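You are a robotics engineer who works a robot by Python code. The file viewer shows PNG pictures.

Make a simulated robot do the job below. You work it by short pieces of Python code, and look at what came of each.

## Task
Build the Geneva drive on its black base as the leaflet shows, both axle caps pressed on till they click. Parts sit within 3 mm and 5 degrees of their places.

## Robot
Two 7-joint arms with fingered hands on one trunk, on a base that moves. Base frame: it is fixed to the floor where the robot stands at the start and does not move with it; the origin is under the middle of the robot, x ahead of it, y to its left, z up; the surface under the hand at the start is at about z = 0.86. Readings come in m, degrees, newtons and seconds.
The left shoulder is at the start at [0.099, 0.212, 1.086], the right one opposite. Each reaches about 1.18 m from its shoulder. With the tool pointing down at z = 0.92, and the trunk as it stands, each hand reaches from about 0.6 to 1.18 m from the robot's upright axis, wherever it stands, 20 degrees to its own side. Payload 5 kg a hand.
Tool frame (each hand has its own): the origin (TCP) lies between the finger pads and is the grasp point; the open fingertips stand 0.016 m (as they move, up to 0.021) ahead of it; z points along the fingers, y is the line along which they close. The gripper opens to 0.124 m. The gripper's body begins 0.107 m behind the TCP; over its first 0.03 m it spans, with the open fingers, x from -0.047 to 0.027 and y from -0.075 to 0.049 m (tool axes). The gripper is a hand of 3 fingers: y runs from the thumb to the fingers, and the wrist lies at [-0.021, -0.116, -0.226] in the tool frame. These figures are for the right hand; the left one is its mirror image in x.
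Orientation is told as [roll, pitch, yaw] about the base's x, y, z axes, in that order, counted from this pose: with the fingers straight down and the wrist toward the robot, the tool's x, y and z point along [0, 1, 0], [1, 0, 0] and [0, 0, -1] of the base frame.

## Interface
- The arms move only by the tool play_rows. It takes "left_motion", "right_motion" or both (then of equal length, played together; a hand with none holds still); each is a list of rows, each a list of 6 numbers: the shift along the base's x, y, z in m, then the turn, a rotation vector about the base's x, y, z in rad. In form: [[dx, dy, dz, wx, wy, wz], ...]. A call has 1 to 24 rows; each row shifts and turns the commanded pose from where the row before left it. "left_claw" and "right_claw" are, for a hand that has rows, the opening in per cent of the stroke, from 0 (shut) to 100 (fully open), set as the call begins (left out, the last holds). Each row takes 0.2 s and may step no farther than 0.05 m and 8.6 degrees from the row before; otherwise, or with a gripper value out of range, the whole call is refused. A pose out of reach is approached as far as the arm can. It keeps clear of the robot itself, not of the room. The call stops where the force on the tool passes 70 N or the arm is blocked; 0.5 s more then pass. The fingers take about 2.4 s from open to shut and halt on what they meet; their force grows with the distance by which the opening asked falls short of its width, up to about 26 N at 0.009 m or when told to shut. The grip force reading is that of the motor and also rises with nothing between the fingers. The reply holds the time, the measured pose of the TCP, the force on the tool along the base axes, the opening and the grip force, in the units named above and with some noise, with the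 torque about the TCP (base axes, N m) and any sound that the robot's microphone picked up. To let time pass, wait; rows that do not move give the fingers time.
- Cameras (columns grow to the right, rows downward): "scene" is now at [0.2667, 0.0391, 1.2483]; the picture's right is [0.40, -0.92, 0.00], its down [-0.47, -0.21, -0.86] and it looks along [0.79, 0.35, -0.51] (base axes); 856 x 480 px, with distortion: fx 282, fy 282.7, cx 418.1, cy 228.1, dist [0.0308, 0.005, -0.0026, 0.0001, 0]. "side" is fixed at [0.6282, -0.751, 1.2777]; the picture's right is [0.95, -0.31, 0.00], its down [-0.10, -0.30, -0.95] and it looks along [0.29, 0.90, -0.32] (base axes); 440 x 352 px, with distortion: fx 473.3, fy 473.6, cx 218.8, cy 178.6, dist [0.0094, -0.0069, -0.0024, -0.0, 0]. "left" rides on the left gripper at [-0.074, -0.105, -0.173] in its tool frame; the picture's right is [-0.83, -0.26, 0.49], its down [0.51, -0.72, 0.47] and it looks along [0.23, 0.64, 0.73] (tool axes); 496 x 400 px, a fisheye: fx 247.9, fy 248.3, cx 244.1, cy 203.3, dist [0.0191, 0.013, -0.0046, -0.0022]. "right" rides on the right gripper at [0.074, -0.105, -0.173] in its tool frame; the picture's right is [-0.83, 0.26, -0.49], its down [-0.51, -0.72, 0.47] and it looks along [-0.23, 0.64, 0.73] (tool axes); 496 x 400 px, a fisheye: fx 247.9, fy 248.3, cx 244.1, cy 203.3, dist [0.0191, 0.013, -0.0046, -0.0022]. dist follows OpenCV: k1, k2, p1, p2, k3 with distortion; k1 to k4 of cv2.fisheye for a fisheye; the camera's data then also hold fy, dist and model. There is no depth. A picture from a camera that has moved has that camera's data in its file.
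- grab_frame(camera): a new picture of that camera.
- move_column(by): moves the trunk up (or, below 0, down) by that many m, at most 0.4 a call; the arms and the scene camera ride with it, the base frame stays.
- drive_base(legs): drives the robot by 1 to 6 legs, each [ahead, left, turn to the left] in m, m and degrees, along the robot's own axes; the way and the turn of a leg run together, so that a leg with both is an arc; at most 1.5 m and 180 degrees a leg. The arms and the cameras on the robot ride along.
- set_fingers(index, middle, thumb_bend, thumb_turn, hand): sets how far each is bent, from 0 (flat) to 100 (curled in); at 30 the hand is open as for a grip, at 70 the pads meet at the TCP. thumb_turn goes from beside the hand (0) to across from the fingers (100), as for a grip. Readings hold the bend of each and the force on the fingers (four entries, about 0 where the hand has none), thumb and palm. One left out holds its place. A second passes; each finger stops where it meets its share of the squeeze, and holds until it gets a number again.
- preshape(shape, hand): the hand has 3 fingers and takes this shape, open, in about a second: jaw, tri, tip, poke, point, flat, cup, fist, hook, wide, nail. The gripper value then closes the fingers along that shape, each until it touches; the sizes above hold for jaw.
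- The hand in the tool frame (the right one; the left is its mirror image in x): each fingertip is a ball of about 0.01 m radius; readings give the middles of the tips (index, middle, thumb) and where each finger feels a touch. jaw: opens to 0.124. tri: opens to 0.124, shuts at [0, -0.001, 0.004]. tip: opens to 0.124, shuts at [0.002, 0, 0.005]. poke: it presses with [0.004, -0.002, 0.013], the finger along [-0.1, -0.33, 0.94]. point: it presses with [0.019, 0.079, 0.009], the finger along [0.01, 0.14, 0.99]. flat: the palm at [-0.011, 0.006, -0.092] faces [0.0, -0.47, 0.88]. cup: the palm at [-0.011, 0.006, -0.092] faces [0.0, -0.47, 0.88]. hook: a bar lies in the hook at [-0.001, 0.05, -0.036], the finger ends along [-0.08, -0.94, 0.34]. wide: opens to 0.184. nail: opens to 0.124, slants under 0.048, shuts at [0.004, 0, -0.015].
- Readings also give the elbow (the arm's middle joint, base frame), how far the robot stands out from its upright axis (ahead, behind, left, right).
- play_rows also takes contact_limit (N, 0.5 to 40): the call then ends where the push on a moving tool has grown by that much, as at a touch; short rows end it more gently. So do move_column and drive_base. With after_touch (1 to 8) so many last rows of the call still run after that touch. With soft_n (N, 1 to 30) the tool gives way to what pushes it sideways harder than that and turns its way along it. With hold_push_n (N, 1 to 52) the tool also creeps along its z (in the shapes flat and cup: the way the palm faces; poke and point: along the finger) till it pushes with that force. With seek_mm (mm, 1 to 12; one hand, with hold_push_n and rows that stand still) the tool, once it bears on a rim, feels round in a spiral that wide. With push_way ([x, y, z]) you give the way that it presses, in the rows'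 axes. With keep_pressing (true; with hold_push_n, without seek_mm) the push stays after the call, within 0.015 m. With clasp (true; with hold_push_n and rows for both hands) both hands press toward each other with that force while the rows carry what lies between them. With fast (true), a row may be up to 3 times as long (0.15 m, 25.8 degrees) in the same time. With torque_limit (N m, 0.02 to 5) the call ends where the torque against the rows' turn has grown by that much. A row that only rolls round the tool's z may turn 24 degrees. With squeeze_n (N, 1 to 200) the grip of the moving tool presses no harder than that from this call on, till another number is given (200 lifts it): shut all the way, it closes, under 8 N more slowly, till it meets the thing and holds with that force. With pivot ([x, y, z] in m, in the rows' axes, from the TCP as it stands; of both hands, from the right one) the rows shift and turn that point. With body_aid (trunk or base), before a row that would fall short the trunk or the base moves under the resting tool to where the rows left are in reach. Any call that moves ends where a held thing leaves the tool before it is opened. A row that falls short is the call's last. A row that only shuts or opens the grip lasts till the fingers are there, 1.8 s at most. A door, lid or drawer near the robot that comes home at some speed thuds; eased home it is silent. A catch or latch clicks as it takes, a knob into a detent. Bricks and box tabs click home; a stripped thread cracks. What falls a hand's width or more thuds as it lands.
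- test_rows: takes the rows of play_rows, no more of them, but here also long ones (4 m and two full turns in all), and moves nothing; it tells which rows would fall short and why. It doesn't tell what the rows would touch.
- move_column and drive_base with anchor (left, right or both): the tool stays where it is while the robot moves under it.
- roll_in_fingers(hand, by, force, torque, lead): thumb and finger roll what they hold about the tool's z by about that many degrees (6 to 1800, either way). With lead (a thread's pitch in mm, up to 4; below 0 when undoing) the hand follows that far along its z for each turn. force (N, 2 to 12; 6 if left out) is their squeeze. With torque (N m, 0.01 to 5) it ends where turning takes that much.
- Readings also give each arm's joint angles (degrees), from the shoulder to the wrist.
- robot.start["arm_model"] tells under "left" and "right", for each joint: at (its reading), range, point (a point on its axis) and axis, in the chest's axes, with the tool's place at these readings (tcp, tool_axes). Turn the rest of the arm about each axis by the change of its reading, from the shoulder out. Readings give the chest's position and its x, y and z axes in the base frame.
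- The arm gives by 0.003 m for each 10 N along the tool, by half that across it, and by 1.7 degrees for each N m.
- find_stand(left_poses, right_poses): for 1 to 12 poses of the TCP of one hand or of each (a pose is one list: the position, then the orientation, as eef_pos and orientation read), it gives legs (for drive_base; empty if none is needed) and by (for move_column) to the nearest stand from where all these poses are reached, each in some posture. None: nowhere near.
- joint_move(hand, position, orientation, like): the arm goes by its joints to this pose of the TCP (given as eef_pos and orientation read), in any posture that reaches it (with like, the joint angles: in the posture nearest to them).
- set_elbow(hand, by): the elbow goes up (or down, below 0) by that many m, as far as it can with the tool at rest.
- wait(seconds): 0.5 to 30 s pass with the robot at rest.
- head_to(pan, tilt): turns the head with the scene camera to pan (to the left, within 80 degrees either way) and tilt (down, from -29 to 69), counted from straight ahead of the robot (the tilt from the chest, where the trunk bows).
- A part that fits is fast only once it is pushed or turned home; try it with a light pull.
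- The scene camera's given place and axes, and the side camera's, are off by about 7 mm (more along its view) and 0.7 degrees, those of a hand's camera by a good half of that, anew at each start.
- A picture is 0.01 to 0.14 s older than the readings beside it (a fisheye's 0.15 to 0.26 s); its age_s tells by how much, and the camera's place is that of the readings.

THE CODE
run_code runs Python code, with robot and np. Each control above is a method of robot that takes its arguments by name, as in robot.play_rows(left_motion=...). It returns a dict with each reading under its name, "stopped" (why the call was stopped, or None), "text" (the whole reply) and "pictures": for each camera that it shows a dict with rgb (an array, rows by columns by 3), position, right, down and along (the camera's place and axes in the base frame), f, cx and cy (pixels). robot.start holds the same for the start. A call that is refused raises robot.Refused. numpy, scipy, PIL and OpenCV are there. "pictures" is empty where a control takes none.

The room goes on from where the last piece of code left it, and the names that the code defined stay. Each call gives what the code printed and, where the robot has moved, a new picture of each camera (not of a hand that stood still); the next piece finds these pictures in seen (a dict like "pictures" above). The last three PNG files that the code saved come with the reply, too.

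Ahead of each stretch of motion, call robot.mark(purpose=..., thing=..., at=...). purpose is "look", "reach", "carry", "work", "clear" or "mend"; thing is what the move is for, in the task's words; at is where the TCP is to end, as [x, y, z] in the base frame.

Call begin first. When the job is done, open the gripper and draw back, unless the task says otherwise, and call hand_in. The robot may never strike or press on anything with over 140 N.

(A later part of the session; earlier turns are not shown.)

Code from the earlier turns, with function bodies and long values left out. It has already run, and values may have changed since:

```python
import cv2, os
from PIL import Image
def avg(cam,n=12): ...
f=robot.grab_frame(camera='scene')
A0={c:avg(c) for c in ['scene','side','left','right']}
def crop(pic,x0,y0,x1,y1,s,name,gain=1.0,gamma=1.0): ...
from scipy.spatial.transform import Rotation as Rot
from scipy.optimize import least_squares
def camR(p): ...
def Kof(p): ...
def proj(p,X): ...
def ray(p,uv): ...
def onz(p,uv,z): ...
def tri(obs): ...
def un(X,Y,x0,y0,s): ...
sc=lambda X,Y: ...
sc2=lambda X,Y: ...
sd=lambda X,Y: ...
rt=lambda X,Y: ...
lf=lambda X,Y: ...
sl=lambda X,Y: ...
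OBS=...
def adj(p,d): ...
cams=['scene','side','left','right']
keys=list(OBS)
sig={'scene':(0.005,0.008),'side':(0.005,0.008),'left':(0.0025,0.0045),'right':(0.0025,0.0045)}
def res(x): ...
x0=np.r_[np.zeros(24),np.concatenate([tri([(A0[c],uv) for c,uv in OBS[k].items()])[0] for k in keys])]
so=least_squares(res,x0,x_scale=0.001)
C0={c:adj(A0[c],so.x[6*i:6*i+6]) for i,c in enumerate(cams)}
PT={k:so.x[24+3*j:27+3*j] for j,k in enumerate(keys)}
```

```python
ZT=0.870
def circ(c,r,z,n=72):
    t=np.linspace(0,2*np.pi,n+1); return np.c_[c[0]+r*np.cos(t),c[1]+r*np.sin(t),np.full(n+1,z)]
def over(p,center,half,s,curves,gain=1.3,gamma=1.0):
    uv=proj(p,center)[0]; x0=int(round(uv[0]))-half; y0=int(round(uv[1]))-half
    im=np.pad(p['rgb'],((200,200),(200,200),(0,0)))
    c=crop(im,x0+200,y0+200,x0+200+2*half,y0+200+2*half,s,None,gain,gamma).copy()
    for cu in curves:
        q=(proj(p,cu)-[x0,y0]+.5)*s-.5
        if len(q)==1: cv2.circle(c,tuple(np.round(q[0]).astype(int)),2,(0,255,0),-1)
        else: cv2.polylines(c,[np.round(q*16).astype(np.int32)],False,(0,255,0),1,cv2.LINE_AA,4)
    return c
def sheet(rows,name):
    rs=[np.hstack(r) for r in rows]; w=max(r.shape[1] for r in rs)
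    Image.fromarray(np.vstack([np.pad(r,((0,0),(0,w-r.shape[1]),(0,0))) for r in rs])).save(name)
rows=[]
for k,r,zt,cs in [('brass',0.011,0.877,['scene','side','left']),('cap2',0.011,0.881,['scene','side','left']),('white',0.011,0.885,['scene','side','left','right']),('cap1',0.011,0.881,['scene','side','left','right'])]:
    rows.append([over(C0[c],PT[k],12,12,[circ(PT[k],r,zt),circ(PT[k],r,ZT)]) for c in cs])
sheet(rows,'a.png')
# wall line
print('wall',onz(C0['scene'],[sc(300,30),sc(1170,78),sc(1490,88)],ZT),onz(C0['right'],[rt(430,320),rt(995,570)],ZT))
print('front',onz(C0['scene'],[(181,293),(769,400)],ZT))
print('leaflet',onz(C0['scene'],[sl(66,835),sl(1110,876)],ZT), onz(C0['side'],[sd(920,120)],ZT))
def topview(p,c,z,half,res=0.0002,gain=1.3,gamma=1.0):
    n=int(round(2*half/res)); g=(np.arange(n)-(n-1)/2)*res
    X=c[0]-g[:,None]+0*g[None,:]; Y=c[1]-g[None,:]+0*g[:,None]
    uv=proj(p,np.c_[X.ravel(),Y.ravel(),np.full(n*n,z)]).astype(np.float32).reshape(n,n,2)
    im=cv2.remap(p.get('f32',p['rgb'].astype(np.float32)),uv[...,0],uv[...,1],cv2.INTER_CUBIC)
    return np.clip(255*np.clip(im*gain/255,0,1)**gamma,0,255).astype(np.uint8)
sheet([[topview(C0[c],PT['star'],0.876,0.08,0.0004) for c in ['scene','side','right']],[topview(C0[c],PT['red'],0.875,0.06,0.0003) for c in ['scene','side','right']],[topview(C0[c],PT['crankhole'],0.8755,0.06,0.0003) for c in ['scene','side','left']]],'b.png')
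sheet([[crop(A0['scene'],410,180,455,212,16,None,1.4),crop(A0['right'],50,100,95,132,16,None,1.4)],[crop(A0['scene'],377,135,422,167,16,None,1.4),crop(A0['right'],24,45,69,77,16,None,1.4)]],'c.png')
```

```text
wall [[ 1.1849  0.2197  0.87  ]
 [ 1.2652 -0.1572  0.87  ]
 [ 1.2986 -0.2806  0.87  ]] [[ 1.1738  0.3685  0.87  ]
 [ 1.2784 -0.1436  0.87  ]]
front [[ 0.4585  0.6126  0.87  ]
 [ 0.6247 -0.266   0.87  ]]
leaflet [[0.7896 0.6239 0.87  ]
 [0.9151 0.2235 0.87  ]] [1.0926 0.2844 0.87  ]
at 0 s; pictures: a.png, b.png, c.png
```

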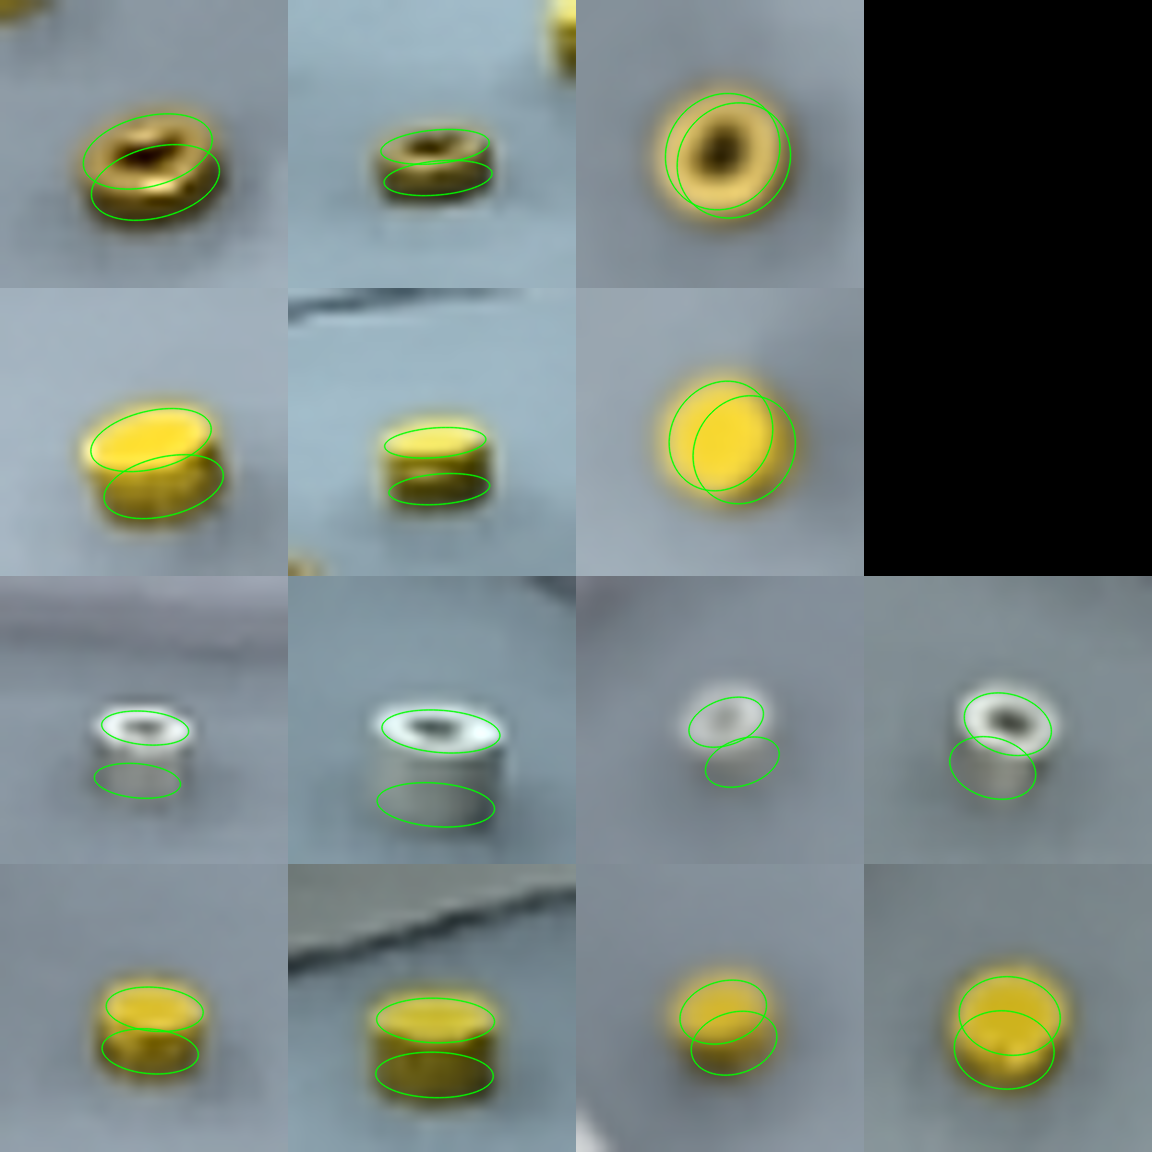

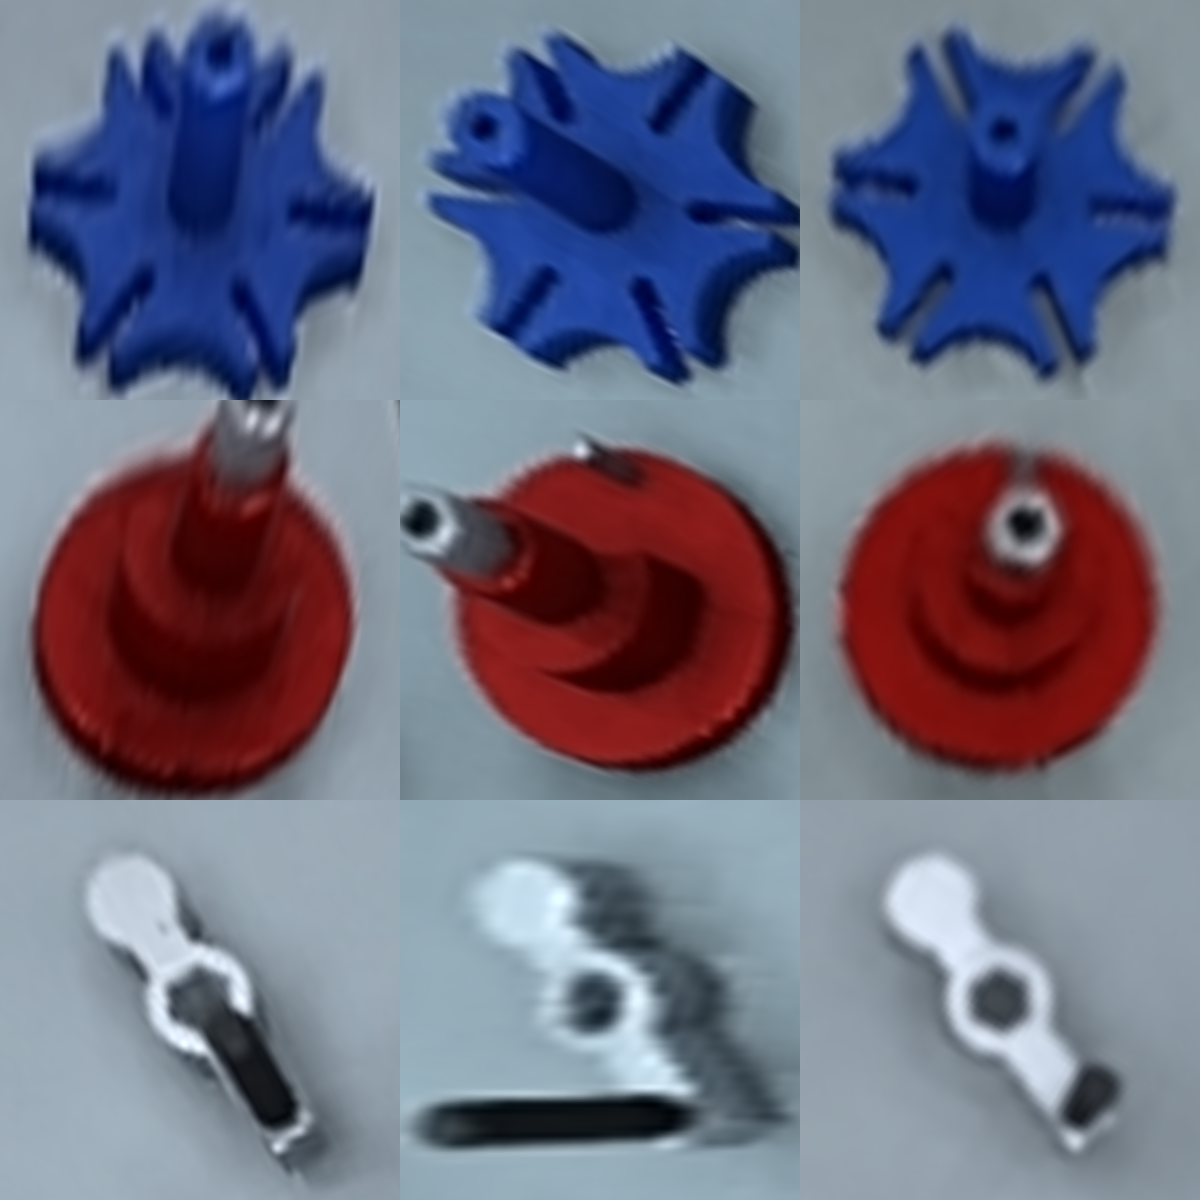

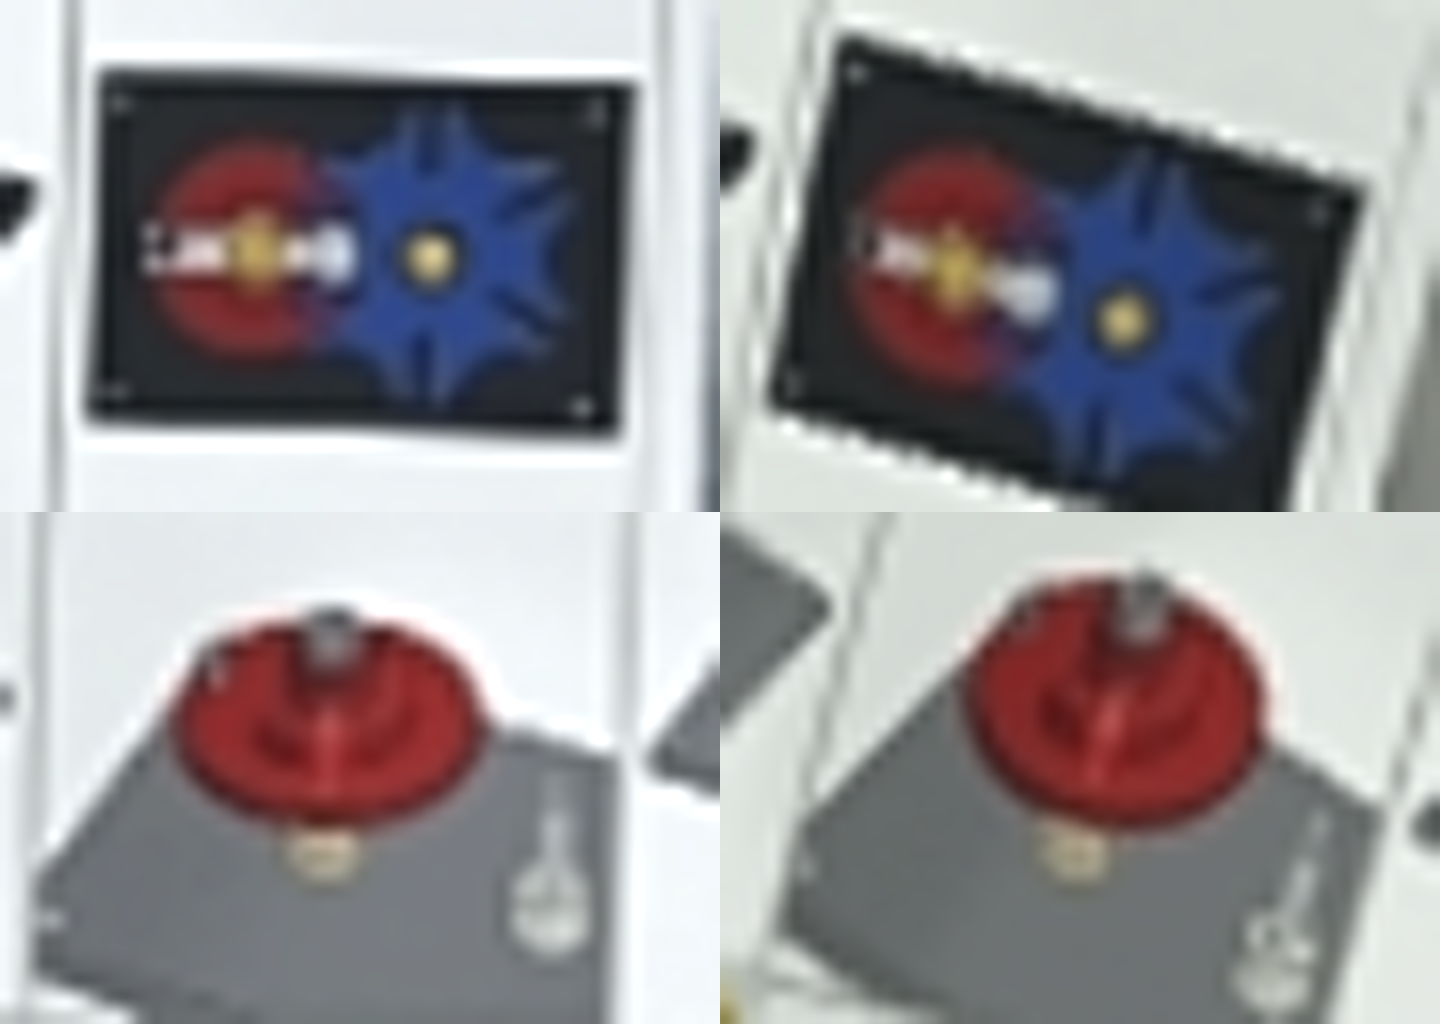

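```python
from scipy.interpolate import CubicSpline, PchipInterpolator
R0=np.array([[0,1,0],[1,0,0],[0,0,-1.]]).T
def Rof(o): return Rot.from_euler('xyz',o,degrees=True).as_matrix()@R0
def oof(R): return Rot.from_matrix(R@R0.T).as_euler('xyz',degrees=True)
LAST=dict(robot.start)
CMD={h:(np.array(LAST[h+'_eef_pos']),np.array([0,0,0.])) for h in ['left','right']}
def path(start,wps,n=None,v=0.04,w=7.0,ease=True):
    """start,wps: (pos,[r,p,y]); smooth rows through the way points"""
    Q=np.array([np.r_[p,o] for p,o in [start]+list(wps)],float)
    d=np.maximum(np.linalg.norm(np.diff(Q[:,:3],axis=0),axis=1)/v,np.linalg.norm(np.diff(Q[:,3:],axis=0),axis=1)/w)+1e-6
    s=np.r_[0,np.cumsum(d)]; f=PchipInterpolator(s,Q,axis=0)
    fixed=n is not None
    if n is None: n=max(2,int(np.ceil(s[-1]*1.2))+1)
    while True:
        t=np.linspace(0,1,n+1)
        if ease:
            tt=np.linspace(0,1,401); vel=np.minimum(1,np.minimum(tt/0.2,(1-tt)/0.3))+0.05; vel=np.sin(np.clip(vel,0,1)*np.pi/2); c=np.r_[0,np.cumsum((vel[1:]+vel[:-1])/2)]; t=np.interp(t,tt,c/c[-1])
        q=f(t*s[-1]); rows=[]
        for a,b in zip(q[:-1],q[1:]):
            rows.append(np.r_[b[:3]-a[:3],Rot.from_matrix(Rof(b[3:])@Rof(a[3:]).T).as_rotvec()])
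        rows=np.array(rows)
        if fixed or (np.linalg.norm(rows[:,:3],axis=1).max()<0.0495 and np.degrees(np.linalg.norm(rows[:,3:],axis=1).max())<8.5): break
        n+=1
    return rows.tolist()
def test(h,wps,start=None):
    Q=[start or CMD[h]]+list(wps); rows=[]
    for (p,o),(p2,o2) in zip(Q[:-1],Q[1:]):
        rows.append(np.r_[np.array(p2)-np.array(p),Rot.from_matrix(Rof(o2)@Rof(o).T).as_rotvec()].tolist())
    r=robot.test_rows(**{h+'_motion':rows}); print(h,r['text']); return r
AXL=PT['axL'].copy(); AXR=PT['axR'].copy()
def P3(p,z): return np.array([p[0],p[1],z])
for yw in [-20,-40]:
    test('left',[(P3(PT['brass'],0.93),[0,0,yw]),(P3(PT['brass'],0.86),[0,0,yw]),(P3(PT['brass'],0.96),[0,0,yw]),(P3(AXL,0.96),[0,0,yw]),(P3(AXL,0.87),[0,0,yw])])
for yw in [15,30,45]:
    test('right',[(P3(PT['white'],0.96),[0,0,yw]),(P3(PT['white'],0.86),[0,0,yw]),(P3(PT['white'],0.96),[0,0,yw]),(P3(AXR,0.96),[0,0,yw]),(P3(AXR,0.87),[0,0,yw])])
for yw in [-60,-40,-20]:
    test('right',[(P3(PT['red'],0.96),[0,0,yw]),(P3(PT['red'],0.89),[0,0,yw]),(P3(PT['red'],0.99),[0,0,yw]),(P3(AXL,0.99),[0,0,yw+109]),(P3(AXL,0.91),[0,0,yw+109])])
for yw in [125,95]:
    test('right',[(P3(PT['crankhole'],0.96),[0,0,yw]),(P3(PT['crankhole'],0.86),[0,0,yw]),(P3(PT['crankhole'],0.99),[0,0,yw]),(P3(AXL,0.99),[0,0,yw-114]),(P3(AXL,0.91),[0,0,yw-114])])
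for yw in [-55,-25,95,125]:
    test('left',[(P3(PT['crankhole'],0.96),[0,0,yw]),(P3(PT['crankhole'],0.86),[0,0,yw]),(P3(PT['crankhole'],0.99),[0,0,yw]),(P3(AXL,0.99),[0,0,yw-114]),(P3(AXL,0.91),[0,0,yw-114])])
```

```text
left every row is in reach
left fingertips at the last pose, as now bent (base frame): [[0.826, 0.071, 0.866], [0.834, 0.095, 0.865], [0.694, 0.129, 0.868]]
left every row is in reach
left fingertips at the last pose, as now bent (base frame): [[0.811, 0.052, 0.866], [0.827, 0.071, 0.865], [0.707, 0.15, 0.868]]
right right hand would fall short: row 1, 2, 3 (row 1: the arm is stretched; short by 0.057 m and 1.0 degrees; another posture of the arm reaches the last pose; with body_aid the robot looks for a place from which the rows are in reach)
right fingertips at the last pose, as now bent (base frame): [[0.844, 0.053, 0.866], [0.852, 0.029, 0.865], [0.708, 0.007, 0.868]]
right right hand would fall short: row 1, 2, 3, 4 (row 1: the arm is stretched; short by 0.064 m and 3.0 degrees; another posture of the arm reaches the last pose; with body_aid the robot looks for a place from which the rows are in reach)
right fingertips at the last pose, as now bent (base frame): [[0.835, 0.069, 0.866], [0.848, 0.048, 0.865], [0.716, -0.01, 0.868]]
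right right hand would fall short: row 1, 2, 3, 4 (row 1: the arm is stretched; short by 0.079 m and 7.0 degrees; another posture of the arm reaches the last pose; with body_aid the robot looks for a place from which the rows are in reach)
right fingertips at the last pose, as now bent (base frame): [[0.822, 0.083, 0.866], [0.84, 0.066, 0.865], [0.727, -0.025, 0.868]]
right every row is in reach
right fingertips at the last pose, as now bent (base frame): [[0.802, 0.164, 0.906], [0.822, 0.148, 0.905], [0.715, 0.05, 0.908]]
right every row is in reach
right fingertips at the last pose, as now bent (base frame): [[0.779, 0.174, 0.906], [0.803, 0.166, 0.905], [0.737, 0.037, 0.908]]
right every row is in reach
right fingertips at the last pose, as now bent (base frame): [[0.755, 0.175, 0.906], [0.78, 0.176, 0.905], [0.761, 0.032, 0.908]]
right every row is in reach
right fingertips at the last pose, as now bent (base frame): [[0.83, 0.126, 0.906], [0.836, 0.102, 0.905], [0.692, 0.09, 0.908]]
right every row is in reach
right fingertips at the last pose, as now bent (base frame): [[0.832, 0.089, 0.906], [0.825, 0.065, 0.905], [0.694, 0.127, 0.908]]
left every row is in reach
left fingertips at the last pose, as now bent (base frame): [[0.691, 0.099, 0.906], [0.696, 0.075, 0.905], [0.833, 0.118, 0.908]]
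left every row is in reach
left fingertips at the last pose, as now bent (base frame): [[0.703, 0.064, 0.906], [0.719, 0.045, 0.905], [0.816, 0.151, 0.908]]
left every row is in reach
left fingertips at the last pose, as now bent (base frame): [[0.826, 0.073, 0.906], [0.835, 0.096, 0.905], [0.694, 0.128, 0.908]]
left left hand would fall short: row 1, 2, 3 (row 1: joint 1, 6 at its end (1 is at the shoulder); short by 0.147 m and 61.0 degrees; another posture of the arm reaches the last pose; with body_aid the robot looks for a place from which the rows are in reach)
left fingertips at the last pose, as now bent (base frame): [[0.834, 0.109, 0.906], [0.829, 0.133, 0.905], [0.691, 0.09, 0.908]]
at 0 s; pictures: scene, side
```

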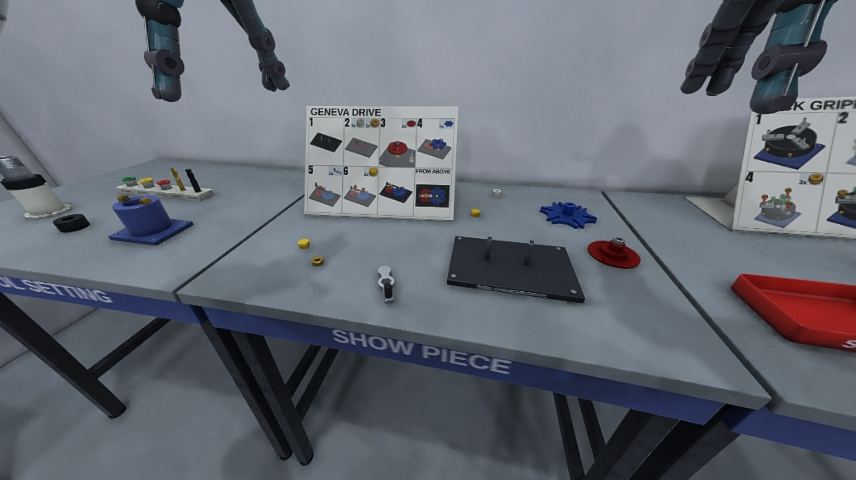

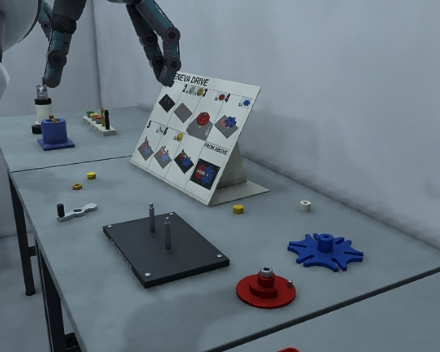

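```python
def ps(p,z,y): return [float(p[0]),float(p[1]),z,0,0,y]
Lp=[ps(PT['brass'],0.86,-35),ps(PT['cap2'],0.86,-35),ps(AXL,0.96,-35),ps(AXL,0.87,-35),ps(PT['crankhole'],0.86,-55)]
Rp=[ps(PT['white'],0.86,25),ps(PT['white'],0.93,25),ps(AXR,0.96,25),ps(AXR,0.87,25),ps(PT['red'],0.89,-40),ps(AXL,0.98,69),ps(PT['star'],0.89,10),ps(PT['cap1'],0.86,45),ps(PT['crankhole'],0.86,125),ps(AXL,0.92,11)]
r=robot.find_stand(left_poses=Lp,right_poses=Rp); print(r['text'])
r=robot.find_stand(right_poses=Rp[:2]); print(r['text'])
AM=robot.start['arm_model']
def fk(h,q,chest=None,full=False):
    m=AM[h]; R=np.eye(3); t=np.zeros(3); pts=[]
    for i in range(7):
        a=np.array(m['axis'][i]); a=a/np.linalg.norm(a); p=np.array(m['point'][i])
        pts.append(R@p+t)
        Ri=Rot.from_rotvec(a*np.radians(q[i]-m['at'][i])).as_matrix()
        t=R@(p-Ri@p)+t; R=R@Ri
    P=R@np.array(m['tcp'])+t; T=R@np.array(m['tool_axes']).T
    cp,ca=chest or (np.array(LAST['chest position']),np.array(LAST['chest axes']).T)
    if full: return cp+ca@P,ca@T,np.array([cp+ca@x for x in pts])
    return cp+ca@P,ca@T
def ik(h,p,o,q0=None,chest=None):
    q0=np.array(LAST[h+'_joint angles'] if q0 is None else q0,float); rg=np.array(AM[h]['range']); Rt=Rof(o)
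    q0=np.clip(q0,rg[:,0]+.1,rg[:,1]-.1)
    def f(q):
        P,T=fk(h,q,chest); return np.r_[(P-p)*1000,Rot.from_matrix(T@Rt.T).as_rotvec()*300,(q-q0)*0.005]
    s=least_squares(f,q0,bounds=(rg[:,0],rg[:,1])); return s.x,np.linalg.norm(s.fun[:3]),np.degrees(np.linalg.norm(s.fun[3:6])/300)
print(fk('left',LAST['left_joint angles'],full=True))
for dx,dy in [(0.10,0),(0.08,0.08)]:
    ch=(np.array(LAST['chest position'])+[dx,dy,0],np.array(LAST['chest axes']).T)
    print(dx,dy)
    for h,L in [('left',Lp),('right',Rp)]:
        for a in L:
            q,e,er=ik(h,np.array(a[:3]),a[3:],chest=ch); print(h,np.round(a,3),np.round(q),round(e,1),round(er,1),fk(h,q,ch,True)[2][3])
```

```text
legs: [[0.15, 0.075, 0.0], [0.0, 0.0, 15.0]]
by: 0.0
legs: [[0.225, 0.075, 0.0]]
by: 0.0
(array([0.5462, 0.4215, 1.2147]), array([[-0.0007,  1.    ,  0.0009],
       [ 1.    ,  0.0007, -0.0002],
       [-0.0002,  0.0009, -1.    ]]), array([[0.0989, 0.1292, 1.0864],
       [0.0989, 0.213 , 1.0864],
       [0.1453, 0.3486, 1.0778],
       [0.2726, 0.6603, 1.0877],
       [0.336 , 0.6096, 1.2088],
       [0.4302, 0.4428, 1.4401],
       [0.4634, 0.4428, 1.3962]]))
0.1 0
left [  0.629   0.442   0.86    0.      0.    -35.   ] [101. 103. -69. 128.  99. -48. -12.] 0.0 0.0 [0.1361 0.6867 1.1295]
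left [  0.668   0.514   0.86    0.      0.    -35.   ] [101. 101. -68. 117. 107. -50. -24.] 0.0 0.0 [0.1536 0.6893 1.1224]
left [  0.762   0.105   0.96    0.      0.    -35.   ] [ 99.  44. -43. 125.  67. -92.  30.] 0.0 0.0 [0.5307 0.5294 0.9449]
left [  0.762   0.105   0.87    0.      0.    -35.   ] [ 90.  47. -46. 126.  60. -85.  29.] 0.0 0.0 [0.4955 0.5424 0.9028]
left [  0.625   0.271   0.86    0.      0.    -55.   ] [ 83.  86. -46. 136.  93. -56.  -7.] 0.0 0.0 [0.2604 0.6883 1.0634]
right [ 1.12   0.146  0.86   0.     0.    25.   ] [117.   1. -68.  47.  57. -64.  18.] 0.0 0.0 [ 0.6744 -0.1889  1.0265]
right [ 1.12   0.146  0.93   0.     0.    25.   ] [122.   1. -66.  46.  59. -68.  17.] 0.0 0.0 [ 0.6774 -0.1836  1.0639]
right [ 0.778  0.027  0.96   0.     0.    25.   ] [113.  33. -62. 120.  59. -92.  53.] 0.0 0.0 [ 0.6119 -0.4421  1.0093]
right [ 0.778  0.027  0.87   0.     0.    25.   ] [107.  35. -67. 122.  52. -87.  54.] 0.0 0.0 [ 0.5929 -0.4555  0.9646]
right [  0.9    -0.142   0.89    0.      0.    -40.   ] [ 112.   36.  -68.  106.   44. -113.   94.] 0.0 0.0 [ 0.5978 -0.4623  0.9994]
right [ 0.762  0.105  0.98   0.     0.    69.   ] [110.  24. -55. 110.  78. -85.   9.] 0.0 0.0 [ 0.6357 -0.3777  0.9797]
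right [ 1.056 -0.054  0.89   0.     0.    10.   ] [114.  26. -66.  79.  53. -76.  38.] 0.0 0.0 [ 0.6356 -0.3926  1.0071]
right [ 0.968  0.176  0.86   0.     0.    45.   ] [111.  12. -67.  78.  61. -70.  16.] 0.0 0.0 [ 0.6615 -0.2774  0.9782]
right [  0.625   0.271   0.86    0.      0.    125.   ] [ 99.   2. -61. 100.  88. -90. -35.] 0.0 0.0 [ 0.6338 -0.1987  0.8842]
right [ 0.762  0.105  0.92   0.     0.    11.   ] [ 114.   22.  -70.  119.   50. -101.   73.] 0.0 0.0 [ 0.6478 -0.3581  1.0035]
0.08 0.08
left [  0.629   0.442   0.86    0.      0.    -35.   ] [ 92.  95. -57. 133.  88. -50.   5.] 0.0 0.0 [0.1792 0.7722 1.1097]
left [  0.668   0.514   0.86    0.      0.    -35.   ] [ 93.  95. -58. 122.  97. -50.  -9.] 0.0 0.0 [0.179  0.7723 1.109 ]
left [  0.762   0.105   0.96    0.      0.    -35.   ] [103.  35. -49. 120.  62. -93.  35.] 0.0 0.0 [0.5637 0.5439 0.9478]
left [  0.762   0.105   0.87    0.      0.    -35.   ] [ 95.  37. -52. 122.  55. -87.  33.] 0.0 0.0 [0.5326 0.5567 0.8978]
left [  0.625   0.271   0.86    0.      0.    -55.   ] [ 77.  67. -34. 137.  81. -72.   5.] 0.0 0.0 [0.3364 0.7246 0.9481]
right [ 1.12   0.146  0.86   0.     0.    25.   ] [117.   7. -66.  48.  59. -64.  13.] 0.0 0.0 [ 0.6534 -0.1575  1.0211]
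right [ 1.12   0.146  0.93   0.     0.    25.   ] [121.   6. -64.  47.  61. -68.  12.] 0.0 0.0 [ 0.6573 -0.1522  1.0581]
right [ 0.778  0.027  0.96   0.     0.    25.   ] [111.  41. -58. 120.  63. -89.  45.] 0.0 0.0 [ 0.5495 -0.424   1.0051]
right [ 0.778  0.027  0.87   0.     0.    25.   ] [105.  44. -64. 122.  55. -82.  46.] 0.0 0.0 [ 0.5282 -0.4371  0.9677]
right [  0.9    -0.142   0.89    0.      0.    -40.   ] [ 111.   43.  -67.  104.   44. -107.   87.] 0.0 0.0 [ 0.5443 -0.4301  1.0035]
right [ 0.762  0.105  0.98   0.     0.    69.   ] [107.  31. -50. 110.  82. -86.   2.] 0.0 0.0 [ 0.5873 -0.3529  0.9688]
right [ 1.056 -0.054  0.89   0.     0.    10.   ] [113.  31. -64.  76.  55. -74.  31.] 0.0 0.0 [ 0.5988 -0.3483  1.0062]
right [ 0.968  0.176  0.86   0.     0.    45.   ] [110.  18. -64.  80.  64. -70.  10.] 0.0 0.0 [ 0.6288 -0.2507  0.971 ]
right [  0.625   0.271   0.86    0.      0.    125.   ] [ 97.  10. -57. 105.  91. -93. -38.] 0.0 0.0 [ 0.6043 -0.1847  0.8713]
right [ 0.762  0.105  0.92   0.     0.    11.   ] [112.  31. -66. 121.  52. -98.  67.] 0.0 0.0 [ 0.595  -0.3519  0.9969]
at 0 s; pictures: scene, side
```

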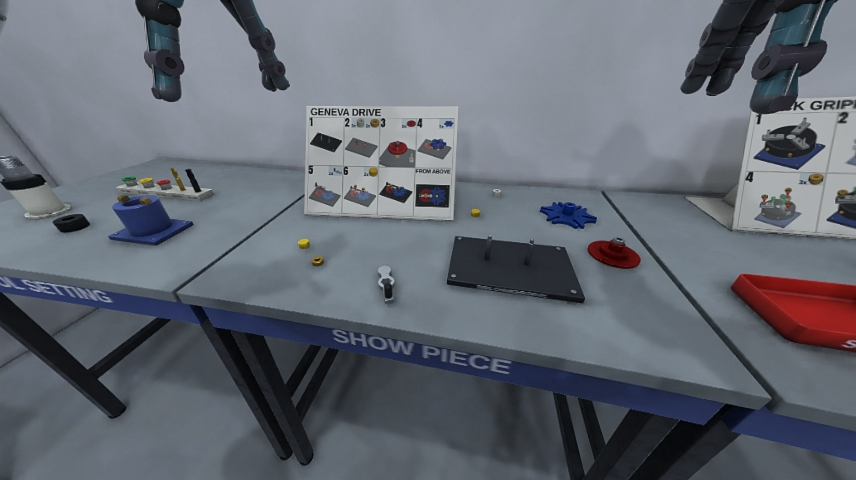

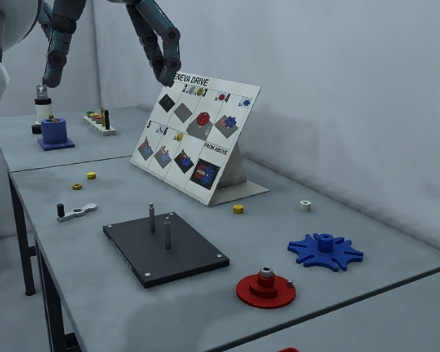

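```python
def show(r,hs=('left','right')):
    global LAST
    LAST={**LAST,**{k:v for k,v in r.items() if k!='pictures'}}
    print('t',r.get('time'),'stopped',r.get('stopped'))
    for l in r['text'].split('\n'):
        k=l.split(':')[0]
        if k.startswith('left_') or k.startswith('right_'):
            if k.split('_')[0] in hs: print(' ',l)
        elif k not in ('time','trunk travel left (down, up)','robot x, y, heading','stands out','chest position','chest axes','head pan, tilt'): print(' ',l)
    return r
robot.mark(purpose='reach',thing='white spacer and brass spacer',at=[0.78,0.06,1.206])
r=robot.drive_base(legs=[[0.09,0.035,11]]); show(r); print(r['robot x, y, heading'],r['chest position'],r['stands out'])
A1={c:avg(c) for c in ['scene','side','left','right']}
```

```text
t 1.8 stopped None
  left_eef_pos: [0.5412, 0.5591, 1.2148]
  left_orientation: [-0.1, -0.1, 10.9]
  left_ft_force: [-0.8, 0.3, 0.3]
  left_ft_torque: [-0.01, -0.02, 0.01]
  left_gripper_width: 0.1236
  left_grip_force: 0.0
  left_shape: jaw
  left_bend: [30.0, 30.0, 30.0, 97.0]
  left_finger forces: [0.0, 0.1, 0.0, 0.0, 0.1, 0.1]
  left_fingertips: [[-0.0089, 0.0706, 0.0036], [0.0159, 0.0711, 0.0053], [0.0, -0.0725, 0.0023]]
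  left_joint angles: [115.6, 70.8, -22.7, 118.0, 86.9, -115.2, 37.9]
  left_elbow: [0.2292, 0.7393, 1.0887]
  right_eef_pos: [0.7786, 0.0646, 1.206]
  right_orientation: [0.0, 0.0, 10.8]
  right_ft_force: [0.1, 0.7, 0.2]
  right_ft_torque: [0.06, 0.0, 0.01]
  right_gripper_width: 0.1237
  right_grip_force: 0.1
  right_shape: jaw
  right_bend: [30.0, 30.0, 30.0, 97.0]
  right_finger forces: [0.0, 0.0, 0.0, 0.0, 0.1, 0.0]
  right_fingertips: [[0.0094, 0.0707, 0.0039], [-0.0158, 0.0716, 0.0049], [-0.001, -0.0719, 0.002]]
  right_joint angles: [132.9, 36.0, -51.5, 109.7, 71.9, -115.2, 61.4]
  right_elbow: [0.6641, -0.3251, 1.1548]
[0.0846, 0.0419, 10.9] [0.1656, 0.0588, 1.0978] [0.779, 0.298, 0.751, 0.563]
at 2 s; pictures: scene, right, left, side
```

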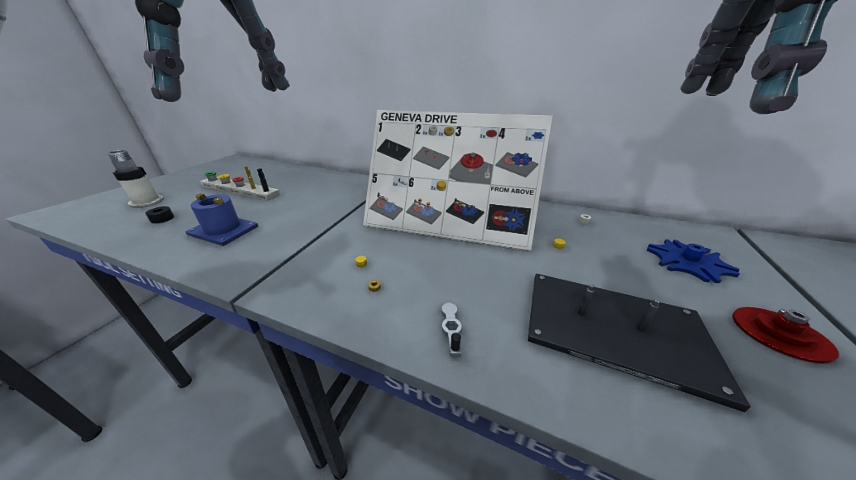

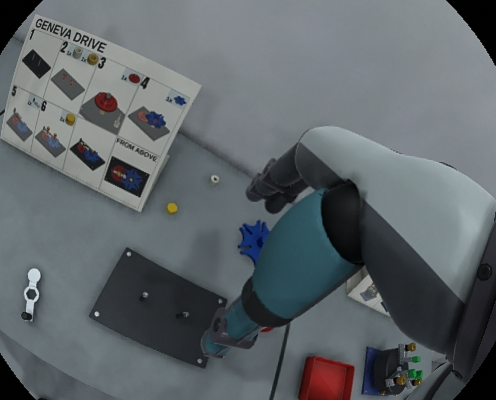

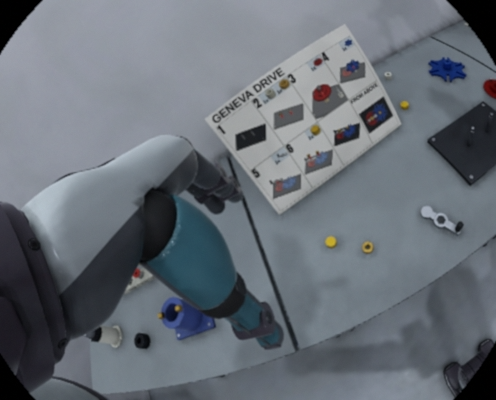

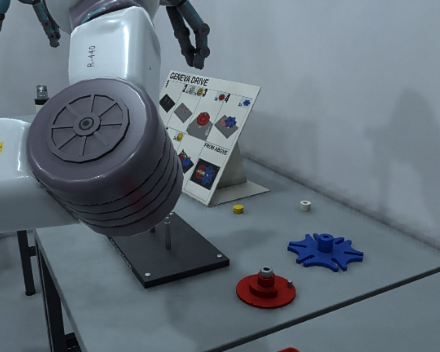

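```python
def planeview(p,o,ex,ey,w,h,res,gain=1.3):
    nx=int(w/res); ny=int(h/res)
    G=o+np.arange(nx)[None,:,None]*res*ex+np.arange(ny)[:,None,None]*res*ey
    uv=proj(p,G.reshape(-1,3)).astype(np.float32).reshape(ny,nx,2)
    im=cv2.remap(p['f32'],uv[...,0],uv[...,1],cv2.INTER_CUBIC); return np.clip(im*gain,0,255).astype(np.uint8)
crop(A1['right'],0,5,210,215,6,'a.png',1.35)
crop(A1['scene'],520,200,850,415,4,'b.png',1.4)
crop(A1['right'],10,160,280,380,5,'c.png',1.4)
```

```text
at 2 s; pictures: a.png, b.png, c.png
```

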